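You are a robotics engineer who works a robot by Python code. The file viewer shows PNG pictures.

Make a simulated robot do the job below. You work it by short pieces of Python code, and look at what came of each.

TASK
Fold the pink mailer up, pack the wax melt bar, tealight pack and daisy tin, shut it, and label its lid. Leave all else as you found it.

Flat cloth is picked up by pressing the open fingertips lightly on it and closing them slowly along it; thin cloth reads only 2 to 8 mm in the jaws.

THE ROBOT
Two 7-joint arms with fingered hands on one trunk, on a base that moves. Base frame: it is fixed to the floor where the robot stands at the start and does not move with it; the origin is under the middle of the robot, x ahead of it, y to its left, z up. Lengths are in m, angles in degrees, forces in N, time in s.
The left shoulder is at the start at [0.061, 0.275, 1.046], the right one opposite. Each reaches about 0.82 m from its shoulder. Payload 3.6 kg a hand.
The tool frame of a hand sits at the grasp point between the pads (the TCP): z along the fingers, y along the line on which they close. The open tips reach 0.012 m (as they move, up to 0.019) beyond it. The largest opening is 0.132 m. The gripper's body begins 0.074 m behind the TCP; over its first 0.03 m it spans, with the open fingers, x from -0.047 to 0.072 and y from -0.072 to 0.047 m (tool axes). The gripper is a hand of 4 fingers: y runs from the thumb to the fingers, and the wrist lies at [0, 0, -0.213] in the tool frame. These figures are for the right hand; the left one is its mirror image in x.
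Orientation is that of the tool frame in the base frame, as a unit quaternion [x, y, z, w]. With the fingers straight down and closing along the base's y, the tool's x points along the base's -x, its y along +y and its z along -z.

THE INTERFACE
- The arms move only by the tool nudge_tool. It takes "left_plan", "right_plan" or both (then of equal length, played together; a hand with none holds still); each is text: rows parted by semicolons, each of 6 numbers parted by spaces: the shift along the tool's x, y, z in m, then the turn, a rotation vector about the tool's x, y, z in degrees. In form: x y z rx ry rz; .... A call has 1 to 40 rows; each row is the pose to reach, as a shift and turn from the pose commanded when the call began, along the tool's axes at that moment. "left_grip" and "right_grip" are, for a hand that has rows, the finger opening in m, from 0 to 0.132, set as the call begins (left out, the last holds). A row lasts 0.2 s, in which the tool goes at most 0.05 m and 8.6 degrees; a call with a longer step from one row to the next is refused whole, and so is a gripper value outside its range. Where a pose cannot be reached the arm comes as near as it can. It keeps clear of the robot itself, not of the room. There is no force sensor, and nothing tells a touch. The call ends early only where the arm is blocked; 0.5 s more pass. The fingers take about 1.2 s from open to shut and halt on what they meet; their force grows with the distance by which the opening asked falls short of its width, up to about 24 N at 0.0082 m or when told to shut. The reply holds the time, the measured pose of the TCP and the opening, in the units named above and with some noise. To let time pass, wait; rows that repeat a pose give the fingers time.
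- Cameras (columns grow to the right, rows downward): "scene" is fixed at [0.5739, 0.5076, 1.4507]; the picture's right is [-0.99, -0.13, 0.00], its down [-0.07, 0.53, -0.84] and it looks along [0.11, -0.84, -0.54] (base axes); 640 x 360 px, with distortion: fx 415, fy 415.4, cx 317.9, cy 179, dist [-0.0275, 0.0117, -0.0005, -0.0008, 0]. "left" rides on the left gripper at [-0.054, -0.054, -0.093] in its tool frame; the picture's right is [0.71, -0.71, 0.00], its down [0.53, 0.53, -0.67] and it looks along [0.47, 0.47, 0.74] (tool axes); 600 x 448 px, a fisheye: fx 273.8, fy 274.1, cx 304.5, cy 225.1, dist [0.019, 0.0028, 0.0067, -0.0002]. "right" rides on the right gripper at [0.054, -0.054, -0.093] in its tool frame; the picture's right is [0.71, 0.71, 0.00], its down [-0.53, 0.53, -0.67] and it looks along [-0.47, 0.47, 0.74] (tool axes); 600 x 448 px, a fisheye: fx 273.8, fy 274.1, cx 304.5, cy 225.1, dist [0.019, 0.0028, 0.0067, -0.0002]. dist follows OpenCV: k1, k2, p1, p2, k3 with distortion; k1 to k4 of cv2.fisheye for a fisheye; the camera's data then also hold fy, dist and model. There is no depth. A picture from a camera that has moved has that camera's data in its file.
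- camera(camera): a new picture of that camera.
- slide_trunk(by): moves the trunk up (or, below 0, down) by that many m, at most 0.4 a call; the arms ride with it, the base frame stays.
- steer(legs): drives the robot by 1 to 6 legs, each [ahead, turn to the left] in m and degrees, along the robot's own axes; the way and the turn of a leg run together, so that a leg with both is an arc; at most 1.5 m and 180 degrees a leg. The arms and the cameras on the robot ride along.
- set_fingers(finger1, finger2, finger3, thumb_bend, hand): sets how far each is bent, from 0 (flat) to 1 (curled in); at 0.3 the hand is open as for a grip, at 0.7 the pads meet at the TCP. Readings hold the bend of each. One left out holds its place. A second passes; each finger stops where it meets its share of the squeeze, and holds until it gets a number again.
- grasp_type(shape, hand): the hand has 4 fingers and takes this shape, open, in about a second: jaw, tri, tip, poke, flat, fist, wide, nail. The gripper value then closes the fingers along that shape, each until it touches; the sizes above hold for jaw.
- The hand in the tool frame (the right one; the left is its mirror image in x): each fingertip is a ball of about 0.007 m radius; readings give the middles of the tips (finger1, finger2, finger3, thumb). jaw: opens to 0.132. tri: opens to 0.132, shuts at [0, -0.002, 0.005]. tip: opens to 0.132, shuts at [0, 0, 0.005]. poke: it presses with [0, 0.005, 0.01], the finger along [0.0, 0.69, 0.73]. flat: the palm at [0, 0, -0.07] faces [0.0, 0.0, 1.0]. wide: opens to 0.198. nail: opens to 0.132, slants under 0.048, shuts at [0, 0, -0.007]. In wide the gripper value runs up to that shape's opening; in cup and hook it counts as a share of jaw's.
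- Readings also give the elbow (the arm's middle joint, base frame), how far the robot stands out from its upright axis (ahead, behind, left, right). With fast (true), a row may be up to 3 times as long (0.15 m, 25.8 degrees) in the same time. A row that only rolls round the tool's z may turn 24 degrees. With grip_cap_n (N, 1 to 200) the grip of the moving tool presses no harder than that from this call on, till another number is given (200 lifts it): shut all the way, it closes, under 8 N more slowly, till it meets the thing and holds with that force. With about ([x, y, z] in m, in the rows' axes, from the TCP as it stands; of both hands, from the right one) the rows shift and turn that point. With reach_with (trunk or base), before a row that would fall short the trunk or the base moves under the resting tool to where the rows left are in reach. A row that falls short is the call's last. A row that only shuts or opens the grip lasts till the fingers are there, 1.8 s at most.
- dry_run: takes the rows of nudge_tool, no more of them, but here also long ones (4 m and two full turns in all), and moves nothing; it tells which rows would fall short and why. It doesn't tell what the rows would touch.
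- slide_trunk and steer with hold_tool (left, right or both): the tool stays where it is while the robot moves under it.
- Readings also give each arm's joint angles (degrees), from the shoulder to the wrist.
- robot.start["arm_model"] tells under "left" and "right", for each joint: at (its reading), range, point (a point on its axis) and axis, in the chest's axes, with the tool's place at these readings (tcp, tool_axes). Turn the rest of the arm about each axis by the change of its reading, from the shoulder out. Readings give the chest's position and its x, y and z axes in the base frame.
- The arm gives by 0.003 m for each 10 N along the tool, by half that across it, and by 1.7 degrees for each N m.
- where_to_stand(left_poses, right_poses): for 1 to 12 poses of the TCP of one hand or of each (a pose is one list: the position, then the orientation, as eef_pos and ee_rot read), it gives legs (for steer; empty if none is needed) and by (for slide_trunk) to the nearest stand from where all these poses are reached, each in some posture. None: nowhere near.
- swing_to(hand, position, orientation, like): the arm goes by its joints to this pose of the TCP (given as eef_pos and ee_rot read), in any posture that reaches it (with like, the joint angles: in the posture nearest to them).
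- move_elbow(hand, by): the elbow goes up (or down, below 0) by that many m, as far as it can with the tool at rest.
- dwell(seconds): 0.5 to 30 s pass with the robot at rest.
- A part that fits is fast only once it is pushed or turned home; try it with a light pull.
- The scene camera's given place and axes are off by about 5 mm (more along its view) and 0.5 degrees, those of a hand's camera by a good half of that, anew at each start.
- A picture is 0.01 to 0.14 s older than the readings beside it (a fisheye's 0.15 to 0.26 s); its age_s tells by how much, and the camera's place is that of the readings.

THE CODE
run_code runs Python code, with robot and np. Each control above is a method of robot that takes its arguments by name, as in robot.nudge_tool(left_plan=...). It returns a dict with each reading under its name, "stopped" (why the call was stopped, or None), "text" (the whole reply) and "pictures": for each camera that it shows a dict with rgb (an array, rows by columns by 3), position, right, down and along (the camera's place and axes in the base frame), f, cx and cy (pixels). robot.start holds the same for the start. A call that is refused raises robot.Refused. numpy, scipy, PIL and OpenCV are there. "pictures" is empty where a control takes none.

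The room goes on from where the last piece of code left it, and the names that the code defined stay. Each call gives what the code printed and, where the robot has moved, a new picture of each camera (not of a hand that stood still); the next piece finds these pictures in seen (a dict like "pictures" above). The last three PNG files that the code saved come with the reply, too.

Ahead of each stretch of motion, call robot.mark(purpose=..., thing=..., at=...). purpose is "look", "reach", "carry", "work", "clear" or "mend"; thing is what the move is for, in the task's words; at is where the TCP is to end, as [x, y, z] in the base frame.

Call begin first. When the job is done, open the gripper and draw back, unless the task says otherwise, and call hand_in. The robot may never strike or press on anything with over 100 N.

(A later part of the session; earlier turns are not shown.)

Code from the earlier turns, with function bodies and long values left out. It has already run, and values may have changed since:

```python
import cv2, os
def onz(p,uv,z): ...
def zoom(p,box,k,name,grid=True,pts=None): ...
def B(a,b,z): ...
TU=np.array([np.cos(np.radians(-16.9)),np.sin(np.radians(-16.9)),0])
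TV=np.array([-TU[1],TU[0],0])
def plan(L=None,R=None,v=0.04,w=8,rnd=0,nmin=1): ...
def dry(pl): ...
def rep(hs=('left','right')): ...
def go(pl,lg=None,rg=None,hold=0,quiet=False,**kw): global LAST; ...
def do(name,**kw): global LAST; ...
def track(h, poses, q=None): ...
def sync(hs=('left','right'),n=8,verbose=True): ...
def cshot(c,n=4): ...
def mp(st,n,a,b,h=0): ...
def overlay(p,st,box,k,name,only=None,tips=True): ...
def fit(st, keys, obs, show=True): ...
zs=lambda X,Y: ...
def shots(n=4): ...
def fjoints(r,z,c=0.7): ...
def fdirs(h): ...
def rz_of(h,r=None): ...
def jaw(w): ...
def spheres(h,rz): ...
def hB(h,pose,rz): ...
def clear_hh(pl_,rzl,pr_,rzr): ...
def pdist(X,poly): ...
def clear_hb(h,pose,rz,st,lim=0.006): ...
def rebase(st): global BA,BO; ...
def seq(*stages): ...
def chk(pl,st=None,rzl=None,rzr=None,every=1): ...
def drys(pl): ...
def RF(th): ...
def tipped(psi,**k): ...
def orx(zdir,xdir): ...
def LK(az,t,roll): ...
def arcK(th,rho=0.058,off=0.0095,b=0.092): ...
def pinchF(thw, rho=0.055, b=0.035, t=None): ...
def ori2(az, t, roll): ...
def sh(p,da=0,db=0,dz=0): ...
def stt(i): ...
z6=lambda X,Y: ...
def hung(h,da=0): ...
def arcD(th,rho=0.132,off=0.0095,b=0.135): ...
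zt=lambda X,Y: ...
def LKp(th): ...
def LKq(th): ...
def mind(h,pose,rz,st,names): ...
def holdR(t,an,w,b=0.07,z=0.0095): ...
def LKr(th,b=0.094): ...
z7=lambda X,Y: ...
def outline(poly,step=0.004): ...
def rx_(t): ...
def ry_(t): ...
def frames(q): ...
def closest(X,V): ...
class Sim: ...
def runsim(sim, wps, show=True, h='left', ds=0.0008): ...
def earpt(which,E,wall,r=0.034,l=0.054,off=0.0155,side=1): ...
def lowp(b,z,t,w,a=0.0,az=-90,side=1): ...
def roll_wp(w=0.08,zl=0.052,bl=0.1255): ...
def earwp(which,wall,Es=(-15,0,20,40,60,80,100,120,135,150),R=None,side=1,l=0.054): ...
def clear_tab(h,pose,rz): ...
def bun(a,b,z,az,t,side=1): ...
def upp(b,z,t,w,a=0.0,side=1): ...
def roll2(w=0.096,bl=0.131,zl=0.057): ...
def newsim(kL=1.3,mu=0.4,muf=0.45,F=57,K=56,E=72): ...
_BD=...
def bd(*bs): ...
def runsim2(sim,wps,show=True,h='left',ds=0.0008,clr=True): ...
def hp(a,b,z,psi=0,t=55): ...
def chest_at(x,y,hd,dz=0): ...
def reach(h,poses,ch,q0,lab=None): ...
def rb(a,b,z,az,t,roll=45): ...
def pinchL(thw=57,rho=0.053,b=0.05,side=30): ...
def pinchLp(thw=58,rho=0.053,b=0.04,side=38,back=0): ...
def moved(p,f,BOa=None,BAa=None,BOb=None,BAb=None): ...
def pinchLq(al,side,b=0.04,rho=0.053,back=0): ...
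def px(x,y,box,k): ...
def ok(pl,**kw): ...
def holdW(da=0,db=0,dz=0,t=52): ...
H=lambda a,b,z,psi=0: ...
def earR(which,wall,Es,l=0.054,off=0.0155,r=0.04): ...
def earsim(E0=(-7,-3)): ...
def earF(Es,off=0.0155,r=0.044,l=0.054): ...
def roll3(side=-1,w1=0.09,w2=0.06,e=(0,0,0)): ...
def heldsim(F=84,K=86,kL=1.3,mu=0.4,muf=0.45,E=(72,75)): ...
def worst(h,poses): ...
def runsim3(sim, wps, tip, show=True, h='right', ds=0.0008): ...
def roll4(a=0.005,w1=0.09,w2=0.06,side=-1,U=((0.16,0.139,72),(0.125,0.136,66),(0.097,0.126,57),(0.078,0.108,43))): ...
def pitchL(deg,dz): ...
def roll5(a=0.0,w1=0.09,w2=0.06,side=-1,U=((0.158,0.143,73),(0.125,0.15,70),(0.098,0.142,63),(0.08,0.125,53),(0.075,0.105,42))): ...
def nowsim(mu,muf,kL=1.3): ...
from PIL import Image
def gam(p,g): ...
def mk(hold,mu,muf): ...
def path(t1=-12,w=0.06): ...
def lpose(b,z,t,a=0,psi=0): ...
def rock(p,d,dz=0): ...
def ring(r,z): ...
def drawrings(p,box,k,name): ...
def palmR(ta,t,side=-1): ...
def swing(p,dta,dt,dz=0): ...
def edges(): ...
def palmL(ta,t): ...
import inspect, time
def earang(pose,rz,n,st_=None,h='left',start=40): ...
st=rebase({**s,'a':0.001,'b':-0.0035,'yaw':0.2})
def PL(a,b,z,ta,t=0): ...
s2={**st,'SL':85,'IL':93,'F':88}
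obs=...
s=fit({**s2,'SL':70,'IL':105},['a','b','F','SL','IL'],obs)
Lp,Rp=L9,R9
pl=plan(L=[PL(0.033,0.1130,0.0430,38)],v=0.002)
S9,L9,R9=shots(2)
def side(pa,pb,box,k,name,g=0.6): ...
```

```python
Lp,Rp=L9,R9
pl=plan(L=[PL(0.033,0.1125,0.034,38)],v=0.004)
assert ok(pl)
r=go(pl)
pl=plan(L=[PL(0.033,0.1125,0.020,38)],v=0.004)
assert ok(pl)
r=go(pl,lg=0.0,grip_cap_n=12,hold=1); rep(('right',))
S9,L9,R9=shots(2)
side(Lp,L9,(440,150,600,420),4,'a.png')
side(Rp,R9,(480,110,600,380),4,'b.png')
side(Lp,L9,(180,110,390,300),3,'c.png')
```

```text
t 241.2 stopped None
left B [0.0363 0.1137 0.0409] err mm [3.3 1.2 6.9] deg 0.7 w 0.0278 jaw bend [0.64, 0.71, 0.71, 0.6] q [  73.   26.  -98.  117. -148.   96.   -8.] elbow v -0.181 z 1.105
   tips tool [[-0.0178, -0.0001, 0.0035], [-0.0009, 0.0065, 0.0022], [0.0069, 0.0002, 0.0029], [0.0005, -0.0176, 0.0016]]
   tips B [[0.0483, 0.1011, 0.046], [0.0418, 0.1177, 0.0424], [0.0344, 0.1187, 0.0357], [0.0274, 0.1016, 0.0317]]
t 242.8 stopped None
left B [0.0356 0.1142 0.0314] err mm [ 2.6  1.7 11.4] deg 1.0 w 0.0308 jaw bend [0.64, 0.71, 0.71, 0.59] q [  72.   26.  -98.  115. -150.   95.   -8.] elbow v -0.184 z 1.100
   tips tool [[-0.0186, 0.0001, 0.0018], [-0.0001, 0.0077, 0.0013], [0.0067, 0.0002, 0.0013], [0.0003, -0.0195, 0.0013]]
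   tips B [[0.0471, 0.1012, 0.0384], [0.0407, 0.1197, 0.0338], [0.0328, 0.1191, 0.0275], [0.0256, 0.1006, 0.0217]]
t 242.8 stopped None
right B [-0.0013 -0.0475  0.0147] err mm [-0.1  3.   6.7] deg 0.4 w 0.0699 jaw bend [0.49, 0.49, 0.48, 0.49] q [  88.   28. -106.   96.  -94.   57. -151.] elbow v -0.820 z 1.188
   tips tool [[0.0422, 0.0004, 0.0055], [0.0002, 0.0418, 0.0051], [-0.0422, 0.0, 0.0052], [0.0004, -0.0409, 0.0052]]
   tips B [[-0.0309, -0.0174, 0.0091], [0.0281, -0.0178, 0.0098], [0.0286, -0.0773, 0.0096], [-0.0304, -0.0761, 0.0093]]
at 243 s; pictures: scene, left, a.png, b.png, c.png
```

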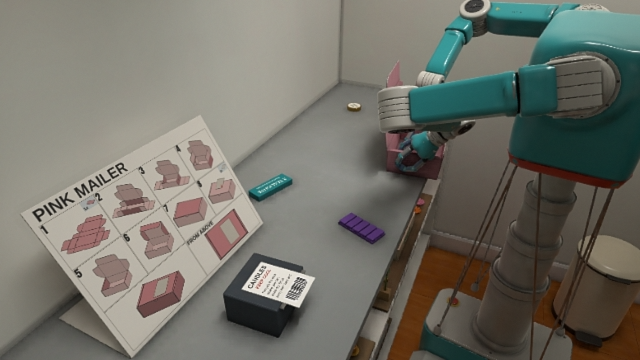

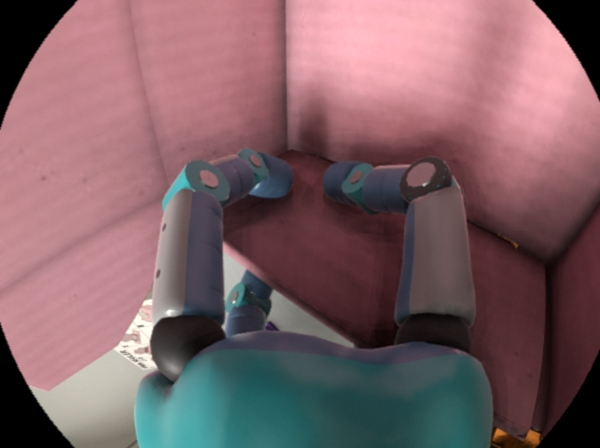

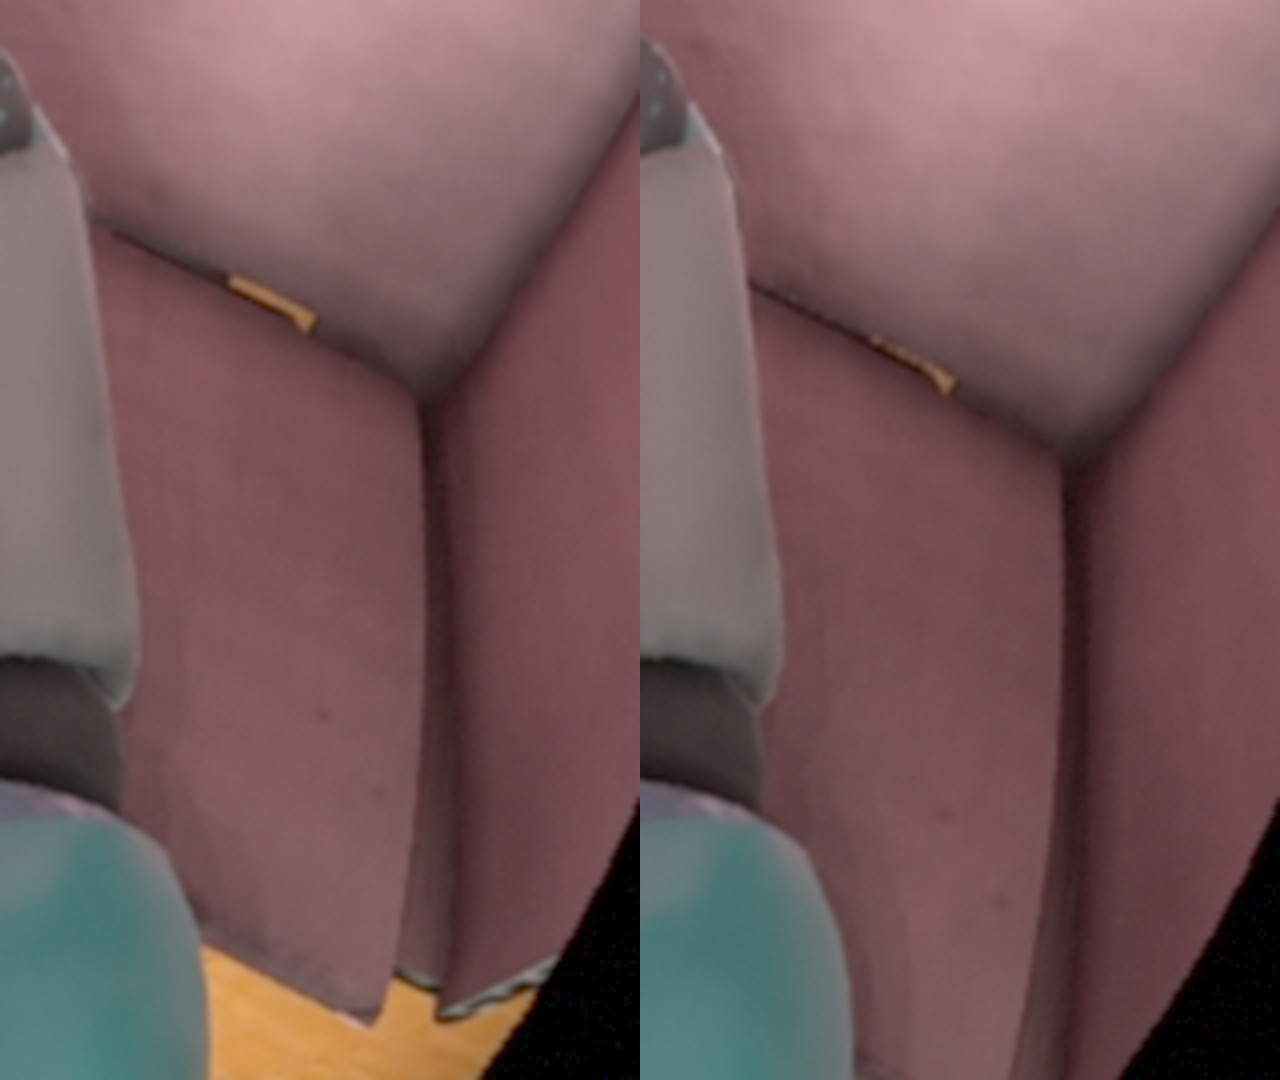

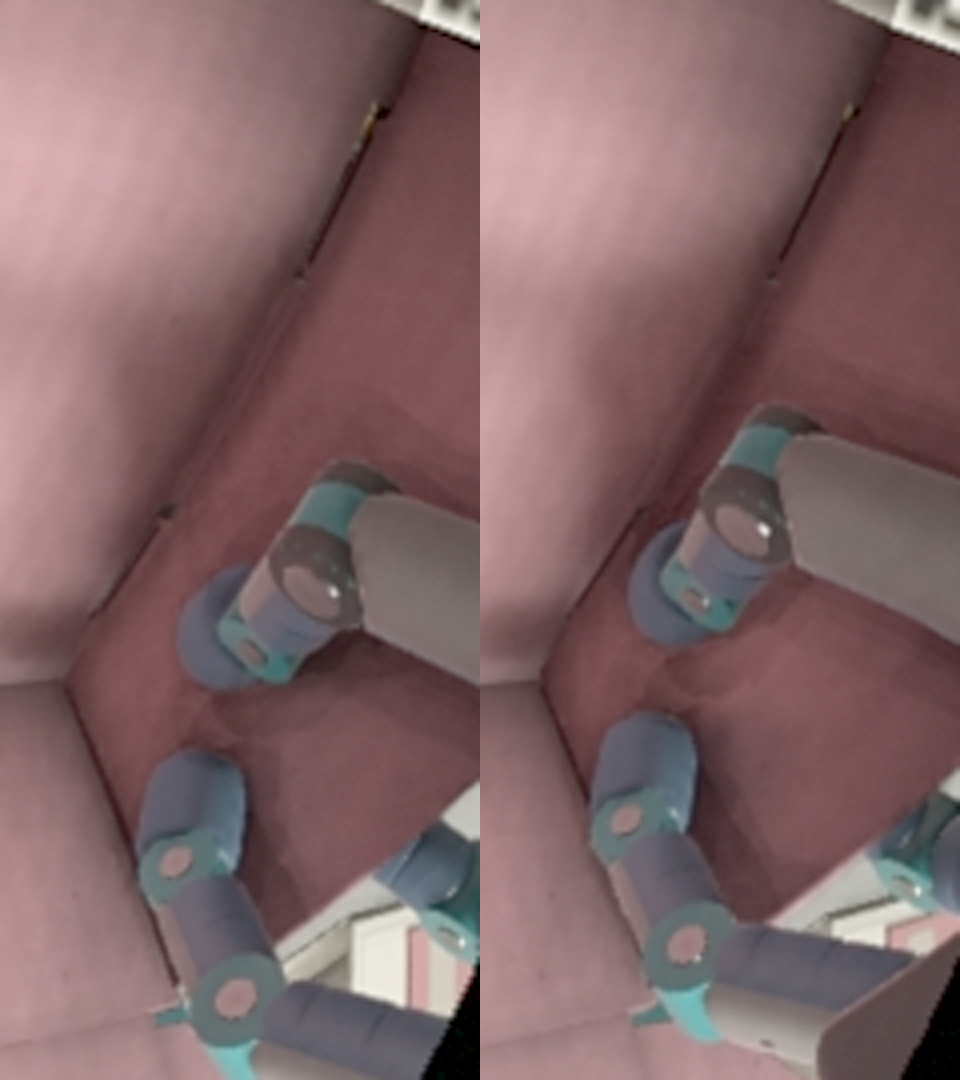

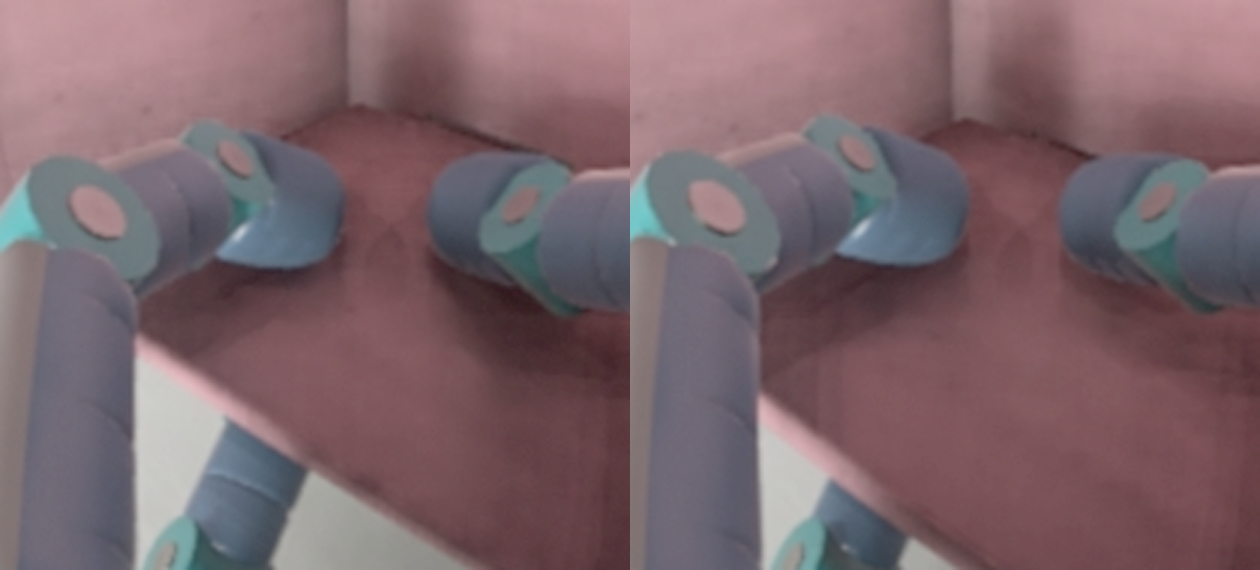

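```python
Lp,Rp=L9,R9
pl=plan(L=[PL(0.033,0.113,0.0155,38)],v=0.002)
assert ok(pl)
r=go(pl,hold=1); rep(('right',))
S9,L9,R9=shots(3)
side(Lp,L9,(440,190,600,448),4,'a.png')
side(Rp,R9,(480,110,600,380),4,'b.png')
print(r['text'])
```

```text
t 243.8 stopped None
left B [0.0357 0.1139 0.0288] err mm [ 2.7  0.9 13.3] deg 0.6 w 0.0308 jaw bend [0.64, 0.71, 0.72, 0.59] q [  72.   26.  -99.  115. -150.   94.   -8.] elbow v -0.188 z 1.102
   tips tool [[-0.0189, 0.0002, 0.0035], [-0.0001, 0.0077, 0.0013], [0.0067, 0.0002, 0.0013], [0.0003, -0.0195, 0.0013]]
   tips B [[0.0484, 0.1007, 0.0346], [0.0408, 0.1193, 0.0312], [0.0329, 0.1187, 0.0249], [0.0256, 0.1002, 0.0191]]
t 243.8 stopped None
right B [-0.0011 -0.0478  0.0145] err mm [0.  2.7 6.5] deg 0.5 w 0.07 jaw bend [0.49, 0.49, 0.48, 0.49] q [  88.   28. -106.   96.  -94.   57. -152.] elbow v -0.817 z 1.187
   tips tool [[0.0422, 0.0004, 0.0055], [0.0002, 0.0418, 0.0051], [-0.0422, 0.0, 0.0052], [0.0004, -0.0409, 0.0052]]
   tips B [[-0.0306, -0.0176, 0.0091], [0.0283, -0.0181, 0.0097], [0.0287, -0.0776, 0.0092], [-0.0303, -0.0763, 0.009]]
clock: 243.8
left_eef_pos: [0.4582, -0.5802, 0.8298]
left_ee_rot: [0.449, 0.83, 0.091, 0.317]
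left_gripper_width: 0.0308
left_shape: jaw
left_bend: [0.64, 0.71, 0.72, 0.59]
left_fingertips: [[-0.0189, 0.0002, 0.0035], [-0.0001, 0.0077, 0.0013], [0.0067, 0.0002, 0.0013], [0.0003, -0.0195, 0.0013]]
left_joint angles: [71.6, 25.6, -98.8, 115.1, -149.8, 94.1, -7.9]
left_elbow: [0.4982, -0.348, 1.1022]
right_eef_pos: [0.3885, -0.7306, 0.8155]
right_ee_rot: [0.478, 0.879, 0.004, 0.001]
right_gripper_width: 0.07
right_shape: jaw
right_bend: [0.49, 0.49, 0.48, 0.49]
right_fingertips: [[0.0422, 0.0004, 0.0055], [0.0002, 0.0418, 0.0051], [-0.0422, 0.0, 0.0052], [0.0004, -0.0409, 0.0052]]
right_joint angles: [87.7, 28.2, -105.7, 96.4, -94.2, 56.6, -151.6]
right_elbow: [0.2496, -0.9292, 1.1871]
left joints allow a turn about the tool's z of: [150.0, -200.0]
trunk travel left (down, up): [-0.461, 0.215]
robot x, y, heading: [0.0581, -0.4954, -25.1]
stands out: [0.46, 0.26, 0.393, 0.38]
chest position: [0.0629, -0.4956, 1.1857]
chest axes: [[0.906, -0.423, -0.0161], [0.4231, 0.9061, -0.0006], [0.0148, -0.0063, 0.9999]]
at 244 s; pictures: scene, left, a.png, b.png
```

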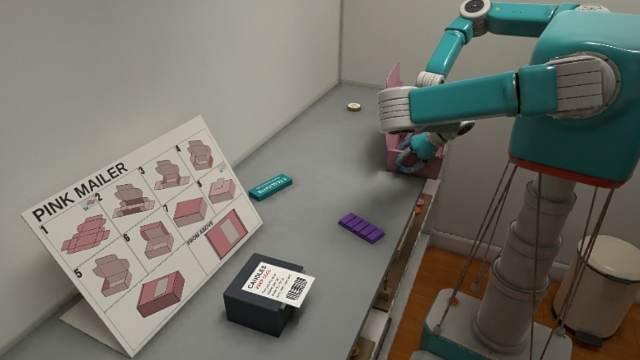

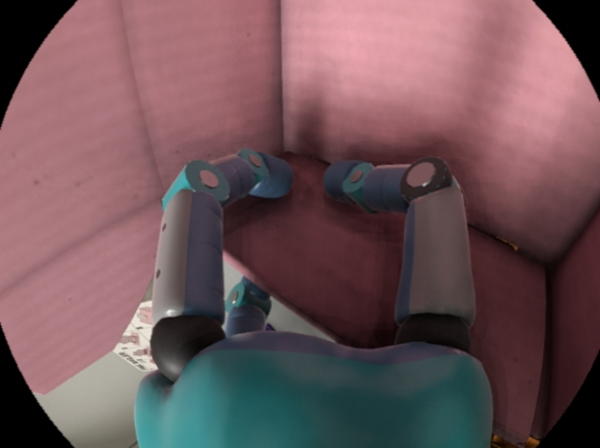

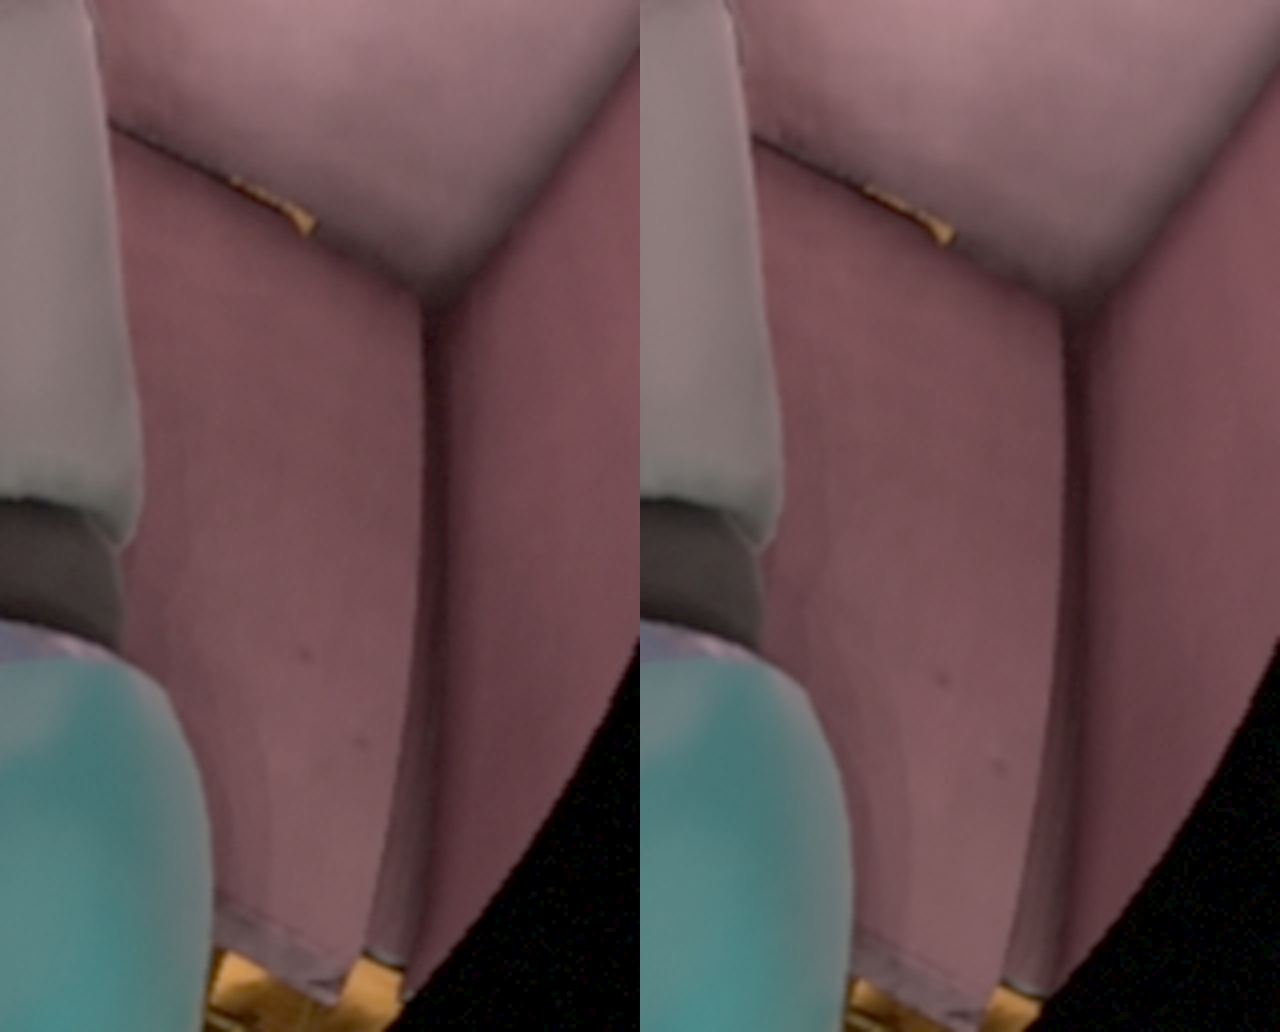

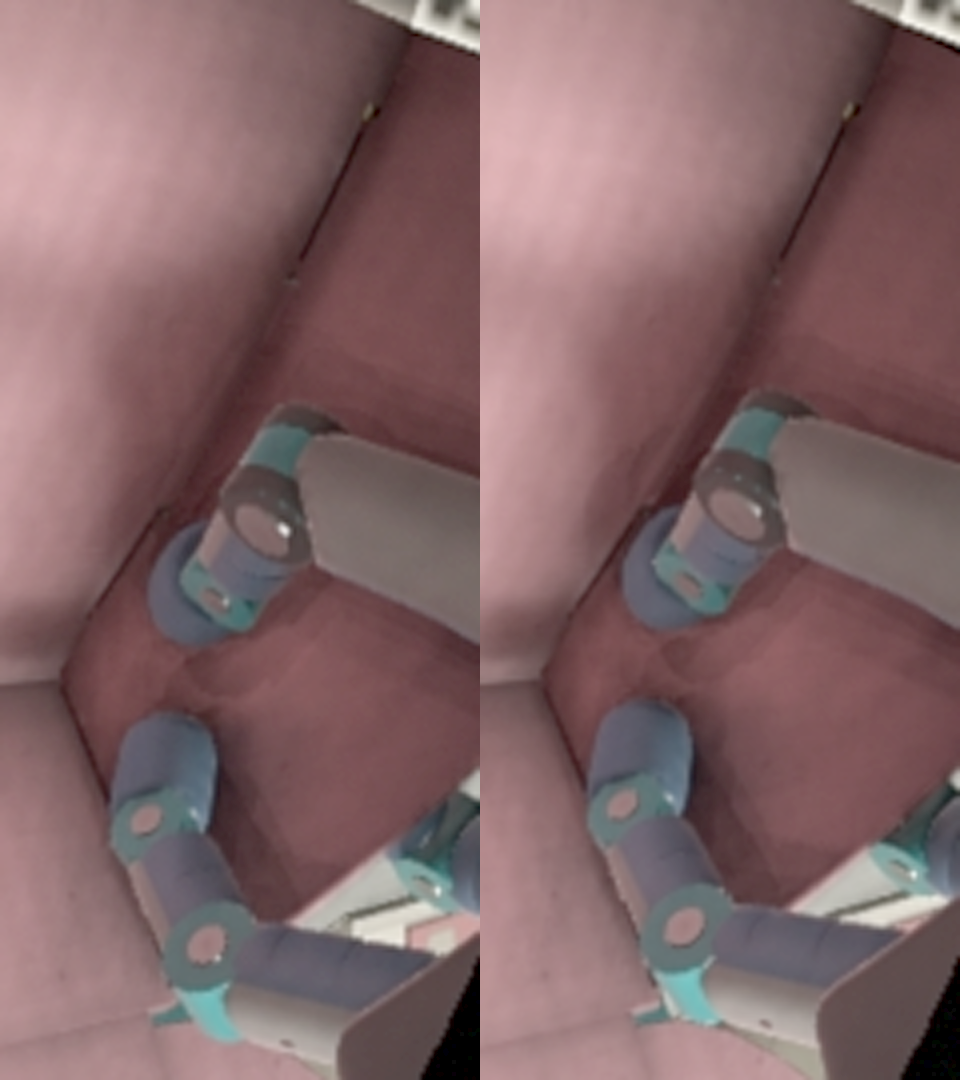

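```python
Lp,Rp=L9,R9
robot.mark(purpose='clear',thing='pink mailer: left side wall',at=[float(x) for x in B(0.033,0.111,0.04)])
pl=plan(L=[PL(0.034,0.1125,0.029,38)],v=0.007)
assert ok(pl)
r=go(pl,quiet=True)
pl=plan(L=[PL(0.033,0.1115,0.033,38)],v=0.002)
r=go(pl,lg=0.05,grip_cap_n=200,hold=1); rep(('right',))
time.sleep(0.5)
S9,L9,R9=shots(3)
side(Lp,L9,(440,190,600,448),4,'a.png')
side(Rp,R9,(480,110,600,380),4,'b.png')
```

```text
t 246.0 stopped None
left B [0.0341 0.1129 0.0329] err mm [ 1.1  1.4 -0.1] deg 0.3 w 0.0501 jaw bend [0.55, 0.55, 0.55, 0.55] q [  72.   26.  -98.  116. -148.   95.   -8.] elbow v -0.182 z 1.103
   tips tool [[-0.0312, 0.0005, 0.0044], [0.0002, 0.032, 0.0062], [0.0314, -0.0004, 0.0054], [-0.0003, -0.0319, 0.0049]]
   tips B [[0.0546, 0.0913, 0.0432], [0.0557, 0.1357, 0.0417], [0.0197, 0.1348, 0.0148], [0.0195, 0.0901, 0.0154]]
t 246.0 stopped None
right B [-0.0016 -0.0485  0.0151] err mm [-0.4  2.   7.1] deg 0.4 w 0.0701 jaw bend [0.48, 0.49, 0.49, 0.49] q [  88.   28. -106.   97.  -94.   57. -151.] elbow v -0.816 z 1.188
   tips tool [[0.043, -0.0005, 0.005], [-0.0005, 0.0409, 0.0055], [-0.0421, -0.0005, 0.0056], [0.0004, -0.0409, 0.0052]]
   tips B [[-0.0324, -0.0184, 0.01], [0.0277, -0.0199, 0.0098], [0.0279, -0.0786, 0.0096], [-0.0307, -0.0771, 0.0097]]
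at 246 s; pictures: scene, left, a.png, b.png
```

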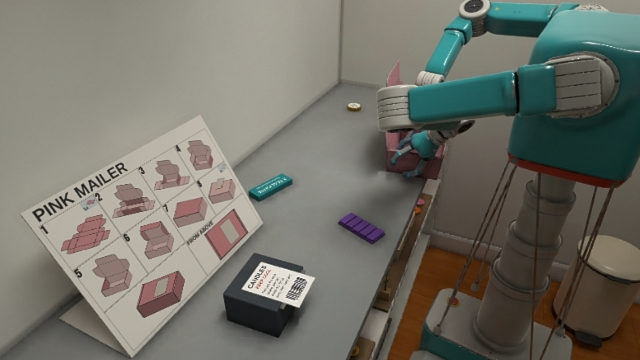

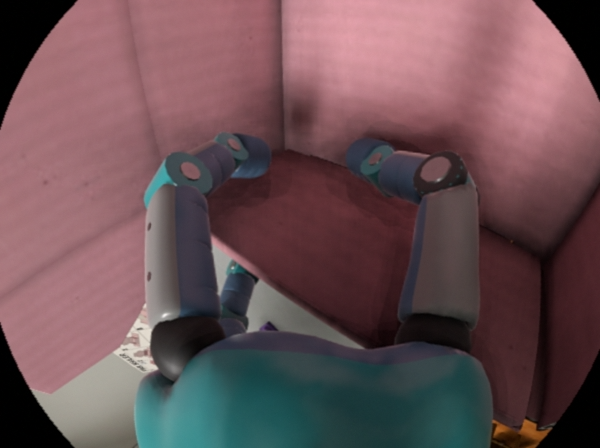

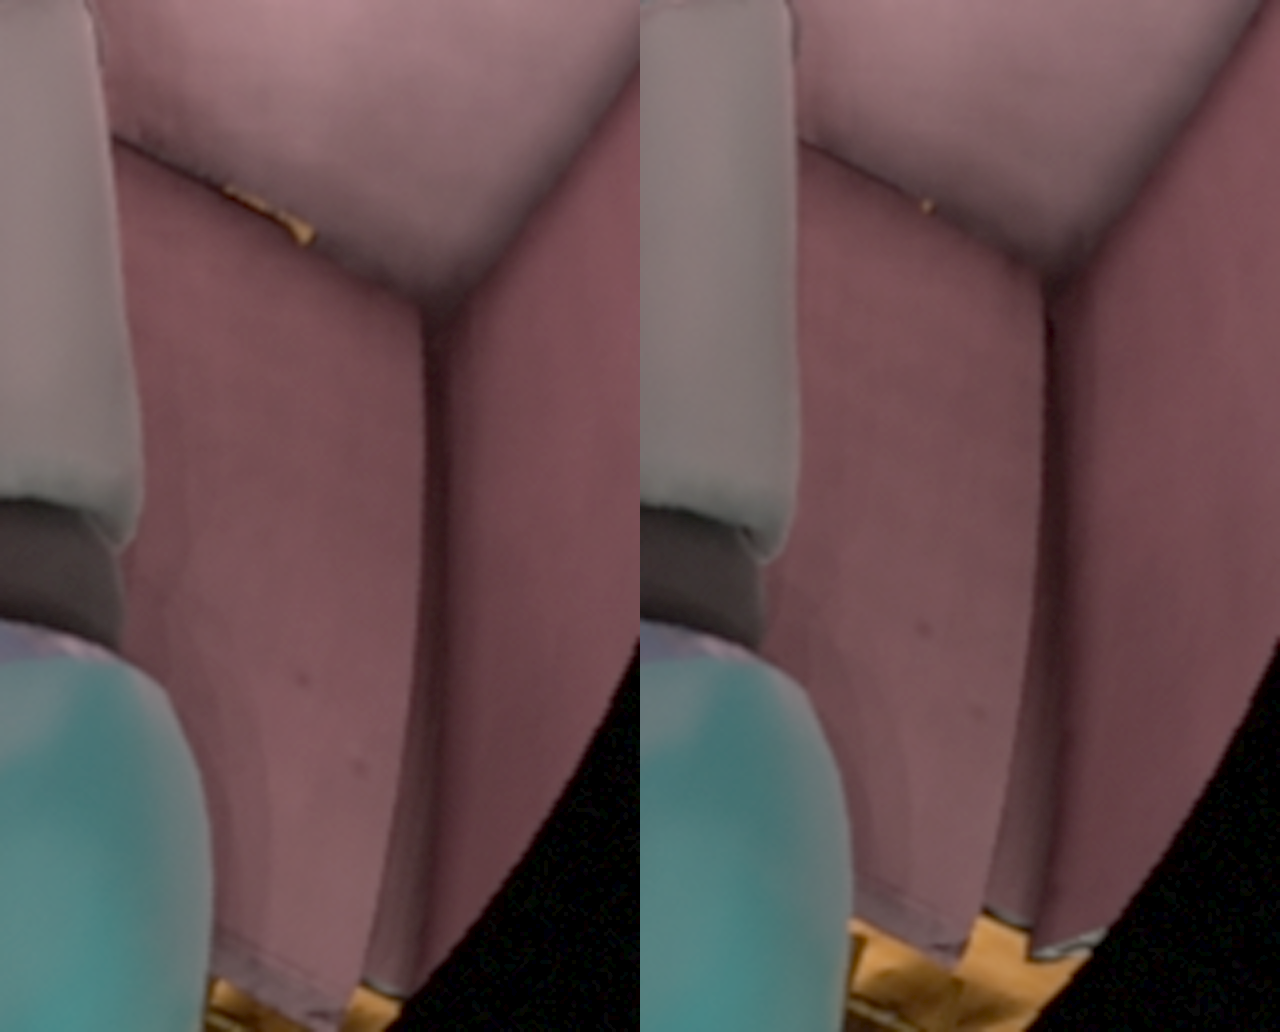

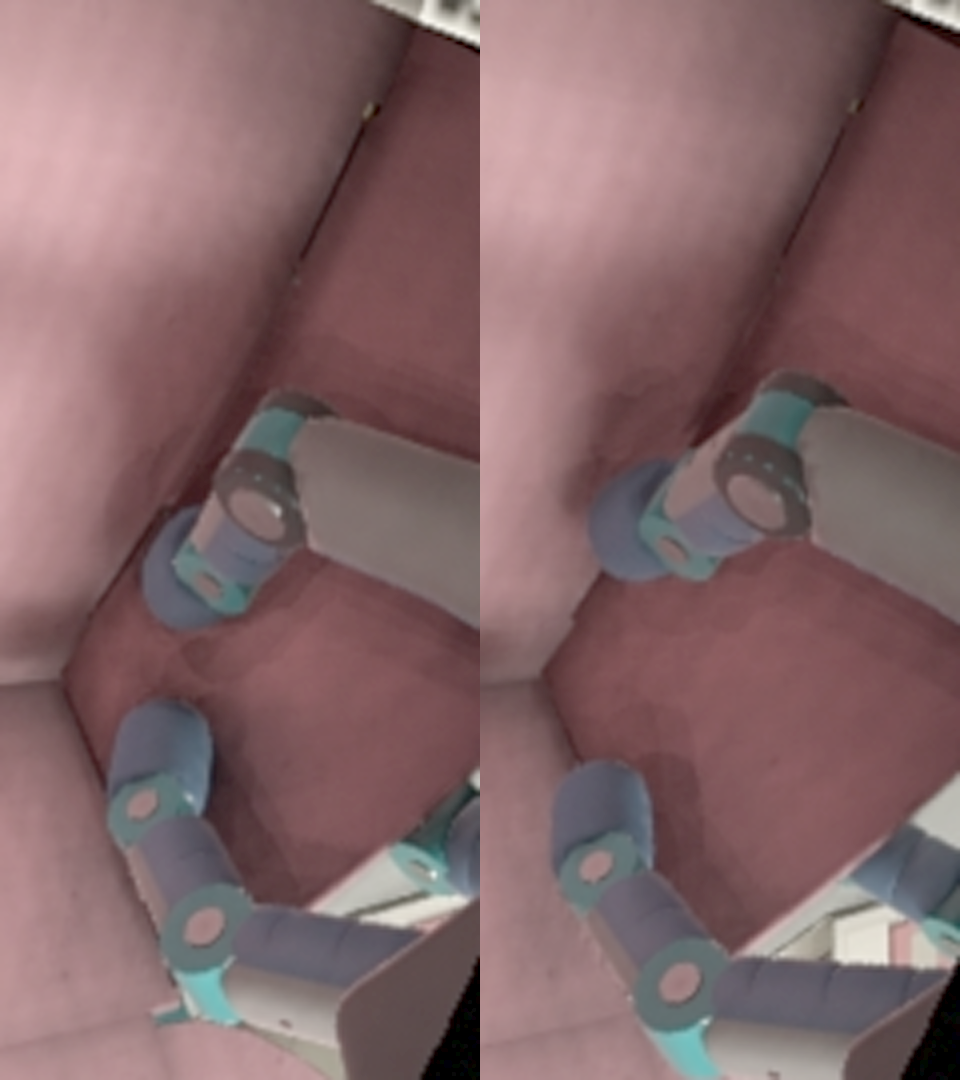

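```python
st.update(OL=90,SL=88,IL=92,FL=90,KL=90,F=86,K=87)
SS=cshot('scene',12)
zoom(SS,(370,190,600,360),5,'a.png')
zoom(SS,(20,110,270,360),4,'b.png')
zoom(SS,(210,160,400,345),6,'c.png')
print(TU,TV,edges())
print(robot.start.get('stands out'))
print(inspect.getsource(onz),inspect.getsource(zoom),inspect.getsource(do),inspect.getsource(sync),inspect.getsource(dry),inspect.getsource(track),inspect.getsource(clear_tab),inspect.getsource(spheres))
print(_BD)
```

```text
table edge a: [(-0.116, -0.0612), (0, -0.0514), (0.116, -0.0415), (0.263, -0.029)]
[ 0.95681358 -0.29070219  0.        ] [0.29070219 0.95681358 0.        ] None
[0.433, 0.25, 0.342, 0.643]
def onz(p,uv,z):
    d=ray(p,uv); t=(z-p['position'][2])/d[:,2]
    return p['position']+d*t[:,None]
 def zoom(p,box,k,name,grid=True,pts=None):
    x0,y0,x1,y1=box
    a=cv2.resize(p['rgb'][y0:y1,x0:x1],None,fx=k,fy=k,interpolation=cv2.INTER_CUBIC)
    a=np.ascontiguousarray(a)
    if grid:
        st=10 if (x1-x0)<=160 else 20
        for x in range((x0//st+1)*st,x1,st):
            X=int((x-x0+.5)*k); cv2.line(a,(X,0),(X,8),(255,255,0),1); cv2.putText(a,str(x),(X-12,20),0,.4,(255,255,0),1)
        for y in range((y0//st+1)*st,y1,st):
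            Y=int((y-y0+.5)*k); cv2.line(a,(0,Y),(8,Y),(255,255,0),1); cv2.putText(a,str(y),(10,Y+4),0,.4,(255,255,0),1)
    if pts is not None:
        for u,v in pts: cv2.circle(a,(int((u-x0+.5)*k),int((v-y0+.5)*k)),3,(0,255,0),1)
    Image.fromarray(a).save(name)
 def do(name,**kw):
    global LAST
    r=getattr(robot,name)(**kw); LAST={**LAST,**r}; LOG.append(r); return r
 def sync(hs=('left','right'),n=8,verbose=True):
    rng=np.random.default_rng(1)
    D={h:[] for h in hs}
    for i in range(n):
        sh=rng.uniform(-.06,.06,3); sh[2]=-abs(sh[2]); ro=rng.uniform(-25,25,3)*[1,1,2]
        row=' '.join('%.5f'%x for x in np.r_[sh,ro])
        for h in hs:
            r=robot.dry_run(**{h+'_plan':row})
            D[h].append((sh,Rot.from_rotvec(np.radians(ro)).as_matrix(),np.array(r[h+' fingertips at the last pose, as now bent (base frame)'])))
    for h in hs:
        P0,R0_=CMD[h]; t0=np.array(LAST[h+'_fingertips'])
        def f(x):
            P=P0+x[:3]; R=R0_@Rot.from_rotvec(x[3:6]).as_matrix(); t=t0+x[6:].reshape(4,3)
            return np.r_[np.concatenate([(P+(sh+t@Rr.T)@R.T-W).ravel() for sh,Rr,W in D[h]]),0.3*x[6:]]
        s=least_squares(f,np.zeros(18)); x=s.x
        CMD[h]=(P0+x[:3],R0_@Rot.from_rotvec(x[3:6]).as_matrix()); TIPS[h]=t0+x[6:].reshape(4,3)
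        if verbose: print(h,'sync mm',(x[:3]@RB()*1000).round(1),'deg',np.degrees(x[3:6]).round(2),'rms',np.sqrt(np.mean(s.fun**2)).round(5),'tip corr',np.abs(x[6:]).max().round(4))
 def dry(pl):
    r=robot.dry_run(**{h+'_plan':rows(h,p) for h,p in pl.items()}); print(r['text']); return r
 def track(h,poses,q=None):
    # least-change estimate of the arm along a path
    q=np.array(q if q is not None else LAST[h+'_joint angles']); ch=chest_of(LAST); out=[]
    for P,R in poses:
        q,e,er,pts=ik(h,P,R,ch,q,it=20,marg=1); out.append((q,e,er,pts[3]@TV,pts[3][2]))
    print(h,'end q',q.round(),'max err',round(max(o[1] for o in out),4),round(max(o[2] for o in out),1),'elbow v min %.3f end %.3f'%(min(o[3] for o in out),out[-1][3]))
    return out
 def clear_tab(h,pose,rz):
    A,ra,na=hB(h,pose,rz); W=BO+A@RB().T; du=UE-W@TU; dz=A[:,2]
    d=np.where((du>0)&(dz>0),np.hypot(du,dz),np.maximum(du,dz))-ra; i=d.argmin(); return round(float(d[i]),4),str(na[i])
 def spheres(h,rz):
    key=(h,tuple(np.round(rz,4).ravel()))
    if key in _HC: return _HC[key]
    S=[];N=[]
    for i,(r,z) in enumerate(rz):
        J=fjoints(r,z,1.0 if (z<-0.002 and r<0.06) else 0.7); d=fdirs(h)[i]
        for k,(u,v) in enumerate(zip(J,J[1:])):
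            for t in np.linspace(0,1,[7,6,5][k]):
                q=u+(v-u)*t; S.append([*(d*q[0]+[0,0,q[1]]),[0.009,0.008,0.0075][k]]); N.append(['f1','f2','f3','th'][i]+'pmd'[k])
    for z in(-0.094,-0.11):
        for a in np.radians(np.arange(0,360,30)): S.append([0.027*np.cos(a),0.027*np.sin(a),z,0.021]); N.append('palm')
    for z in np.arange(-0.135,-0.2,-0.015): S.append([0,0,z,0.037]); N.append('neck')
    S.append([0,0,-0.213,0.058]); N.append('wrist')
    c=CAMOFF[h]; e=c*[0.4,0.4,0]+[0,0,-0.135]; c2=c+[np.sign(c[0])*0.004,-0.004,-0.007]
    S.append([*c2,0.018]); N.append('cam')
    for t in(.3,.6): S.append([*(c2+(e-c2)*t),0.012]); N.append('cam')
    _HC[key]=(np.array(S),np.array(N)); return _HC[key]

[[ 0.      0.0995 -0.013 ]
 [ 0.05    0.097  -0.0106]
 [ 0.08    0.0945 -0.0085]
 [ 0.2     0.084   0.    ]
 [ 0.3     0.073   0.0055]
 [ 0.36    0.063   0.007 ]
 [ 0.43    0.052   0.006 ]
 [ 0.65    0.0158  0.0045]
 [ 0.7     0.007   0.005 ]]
at 246 s; pictures: a.png, b.png, c.png
```

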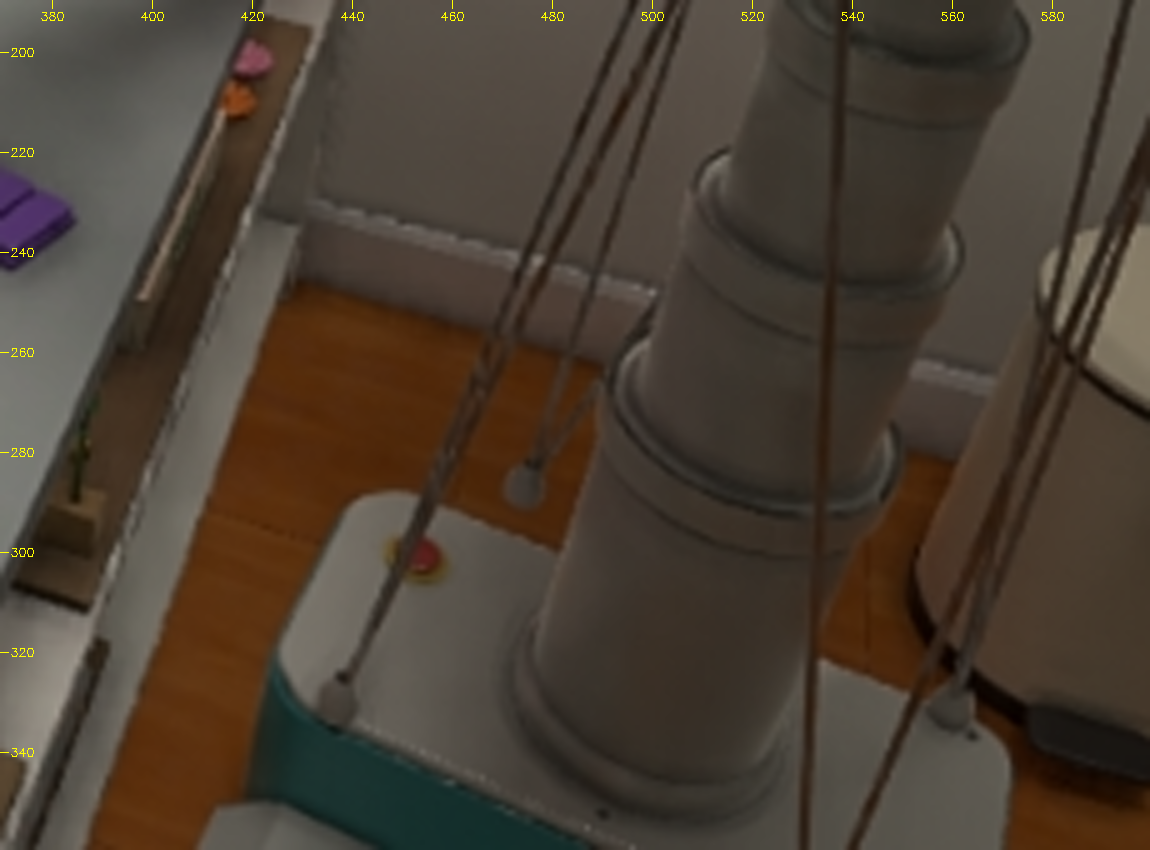

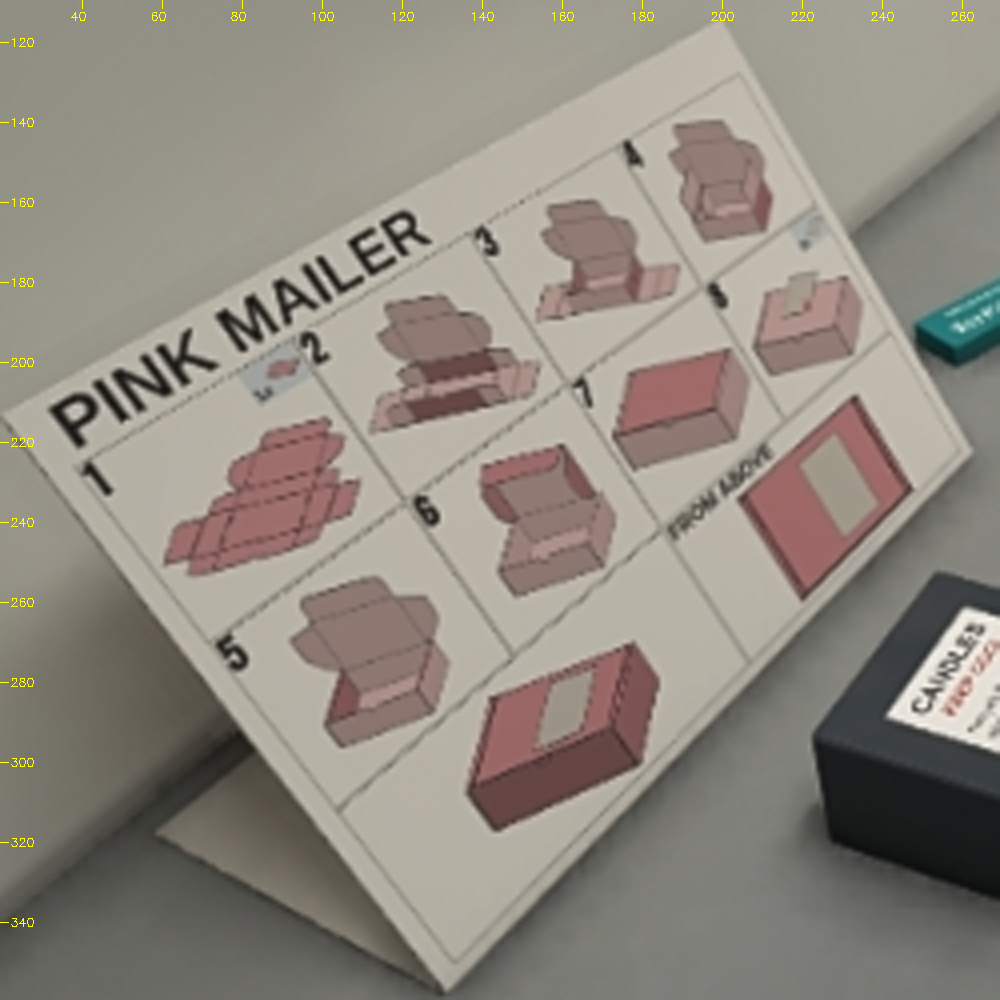

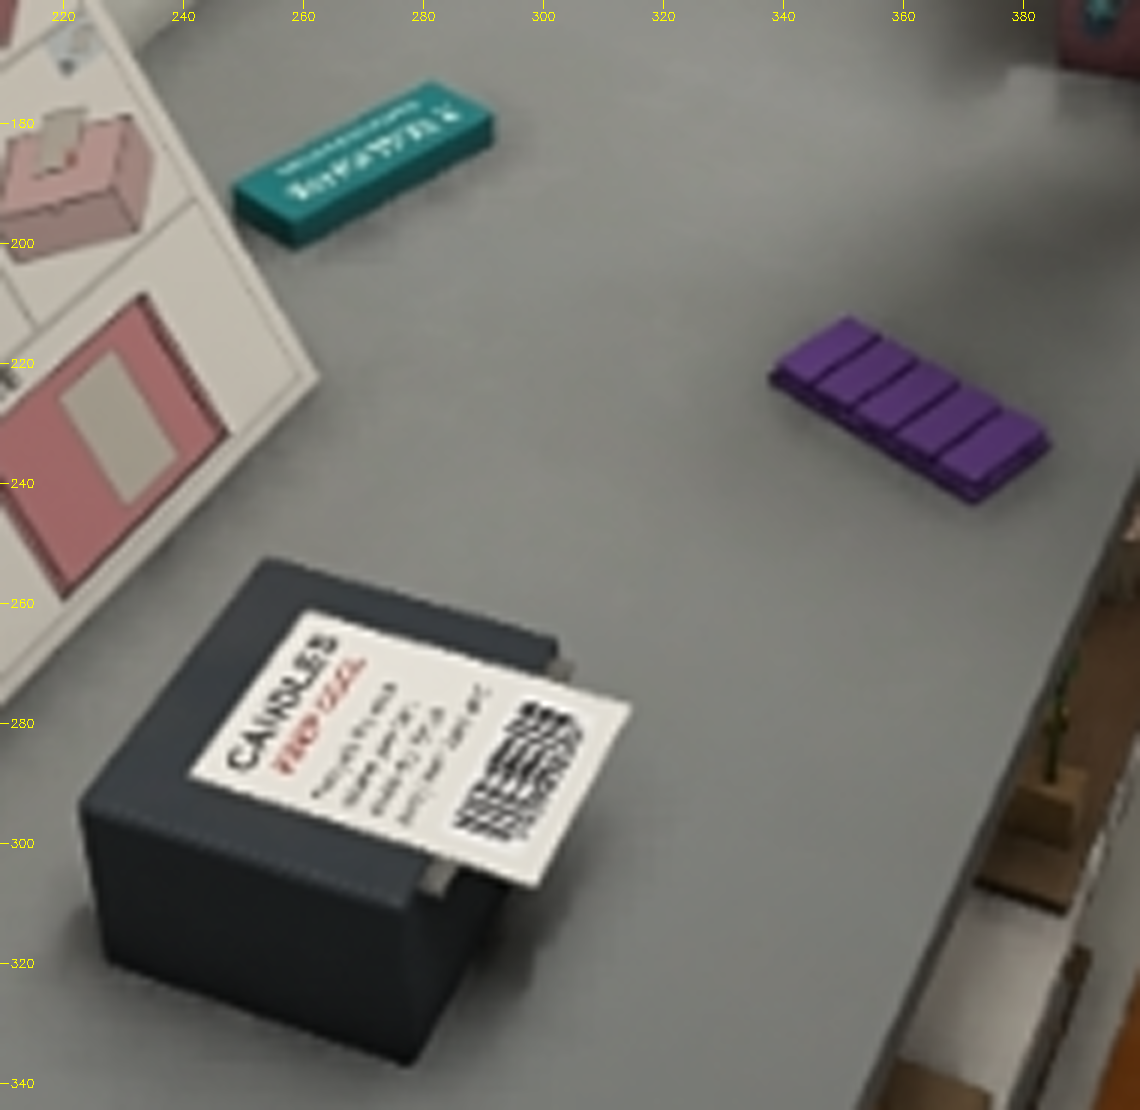

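```python
UV=lambda P:np.stack([np.atleast_2d(P)@TU,np.atleast_2d(P)@TV,np.atleast_2d(P)[:,2]],1).round(4)
src=np.float32([(204,233.3),(233.3,208.3),(247.6,231.6),(220.2,259.3)])
Hm=cv2.getPerspectiveTransform(src,np.float32([(-117,75),(117,75),(117,-75),(-117,-75)]))
print(cv2.perspectiveTransform(np.float32([[(219.3,225.6),(228.3,217.5),(239.1,235.4),(230.5,243.7)]]),Hm).round(1))
H2=cv2.getPerspectiveTransform(src,np.float32([(150,150),(150+702,150),(150+702,600),(150,600)]))
Image.fromarray(cv2.warpPerspective(SS['rgb'],H2,(1000,750),flags=cv2.INTER_CUBIC)).save('a.png')
for z in (0.0,0.05,0.1,0.15): print('shelf',z,UV(onz(SS,[(430,236),(410,292),(388,358)],z)).tolist())
for z in (0.2,0.25,0.3): print('base',z,UV(onz(SS,[(439,291),(425,320),(438,335),(530,372)],z)).tolist())
print('wax',UV(onz(SS,[(351,212),(384,231.5),(371,240.5),(339,220)],0.817)).tolist(), UV(onz(SS,[(371.5,243.5),(384.5,234),(337.5,222.7)],0.801)).tolist())
print('tea',UV(onz(SS,[(281.7,172.7),(291.7,179),(258.3,196.3),(248.3,190.3)],0.819)).tolist(), UV(onz(SS,[(291.7,183.3),(258.5,201),(248.5,194.7)],0.801)).tolist())
for z in (0.86,0.87,0.88): print('label',z,UV(onz(SS,[(260.3,261),(315,277),(299,307.3),(240.7,288.3)],z)).tolist(),UV(onz(SS,[(222.7,293),(277,310)],z)).tolist())
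print('printer foot',UV(onz(SS,[(227,320),(278,337)],0.801)).tolist())
print('poster foot',UV(onz(SS,[(262.5,222.5),(131,358)],0.801)).tolist())
zoom(SS,(335,92,375,120),20,'b.png')
print(UV(np.array([0.0581,-0.4954,0])))
```

```text
[[[-18.8  53.9]
  [ 56.1  54.8]
  [ 54.8 -56.4]
  [-18.8 -55.6]]]
shelf 0.0 [[0.5441, -1.1691, 0.0], [0.5498, -0.7348, 0.0], [0.5484, -0.3657, 0.0]]
shelf 0.05 [[0.5392, -1.1066, 0.05], [0.5447, -0.6872, 0.05], [0.5433, -0.3309, 0.05]]
shelf 0.1 [[0.5343, -1.0441, 0.1], [0.5396, -0.6396, 0.1], [0.5382, -0.296, 0.1]]
shelf 0.15 [[0.5294, -0.9815, 0.15], [0.5344, -0.592, 0.15], [0.5332, -0.2611, 0.15]]
base 0.2 [[0.4248, -0.5962, 0.2], [0.4465, -0.4331, 0.2], [0.3904, -0.3866, 0.2], [0.0861, -0.3634, 0.2]]
base 0.25 [[0.4239, -0.5465, 0.25], [0.4447, -0.39, 0.25], [0.3908, -0.3453, 0.25], [0.0987, -0.323, 0.25]]
base 0.3 [[0.4229, -0.4969, 0.3], [0.4429, -0.3468, 0.3], [0.3912, -0.304, 0.3], [0.1113, -0.2827, 0.3]]
wax [[0.6666, -0.1597, 0.817], [0.5678, -0.1192, 0.817], [0.5862, -0.0753, 0.817], [0.6824, -0.1166, 0.817]] [[0.5865, -0.0838, 0.801], [0.5682, -0.1298, 0.801], [0.6889, -0.1241, 0.801]]
tea [[0.9161, -0.2534, 0.819], [0.8739, -0.2348, 0.819], [0.9161, -0.1212, 0.819], [0.9559, -0.1348, 0.819]] [[0.8768, -0.2392, 0.801], [0.9187, -0.1241, 0.801], [0.9595, -0.1387, 0.801]]
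label 0.86 [[0.76, 0.1261, 0.86], [0.6402, 0.121, 0.86], [0.6358, 0.2004, 0.86], [0.7561, 0.2049, 0.86]] [[0.7804, 0.2286, 0.86], [0.669, 0.2219, 0.86]]
label 0.87 [[0.754, 0.1349, 0.87], [0.6361, 0.1299, 0.87], [0.6319, 0.208, 0.87], [0.7501, 0.2124, 0.87]] [[0.774, 0.2356, 0.87], [0.6644, 0.2291, 0.87]]
label 0.88 [[0.7479, 0.1437, 0.88], [0.6321, 0.1388, 0.88], [0.6279, 0.2155, 0.88], [0.7442, 0.2199, 0.88]] [[0.7676, 0.2427, 0.88], [0.6599, 0.2363, 0.88]]
printer foot [[0.7714, 0.2399, 0.801], [0.664, 0.2334, 0.801]]
poster foot [[0.8615, -0.0477, 0.801], [0.8781, 0.3777, 0.801]]
[[ 0.1996 -0.4571  0.    ]]
at 246 s; pictures: a.png, b.png
```

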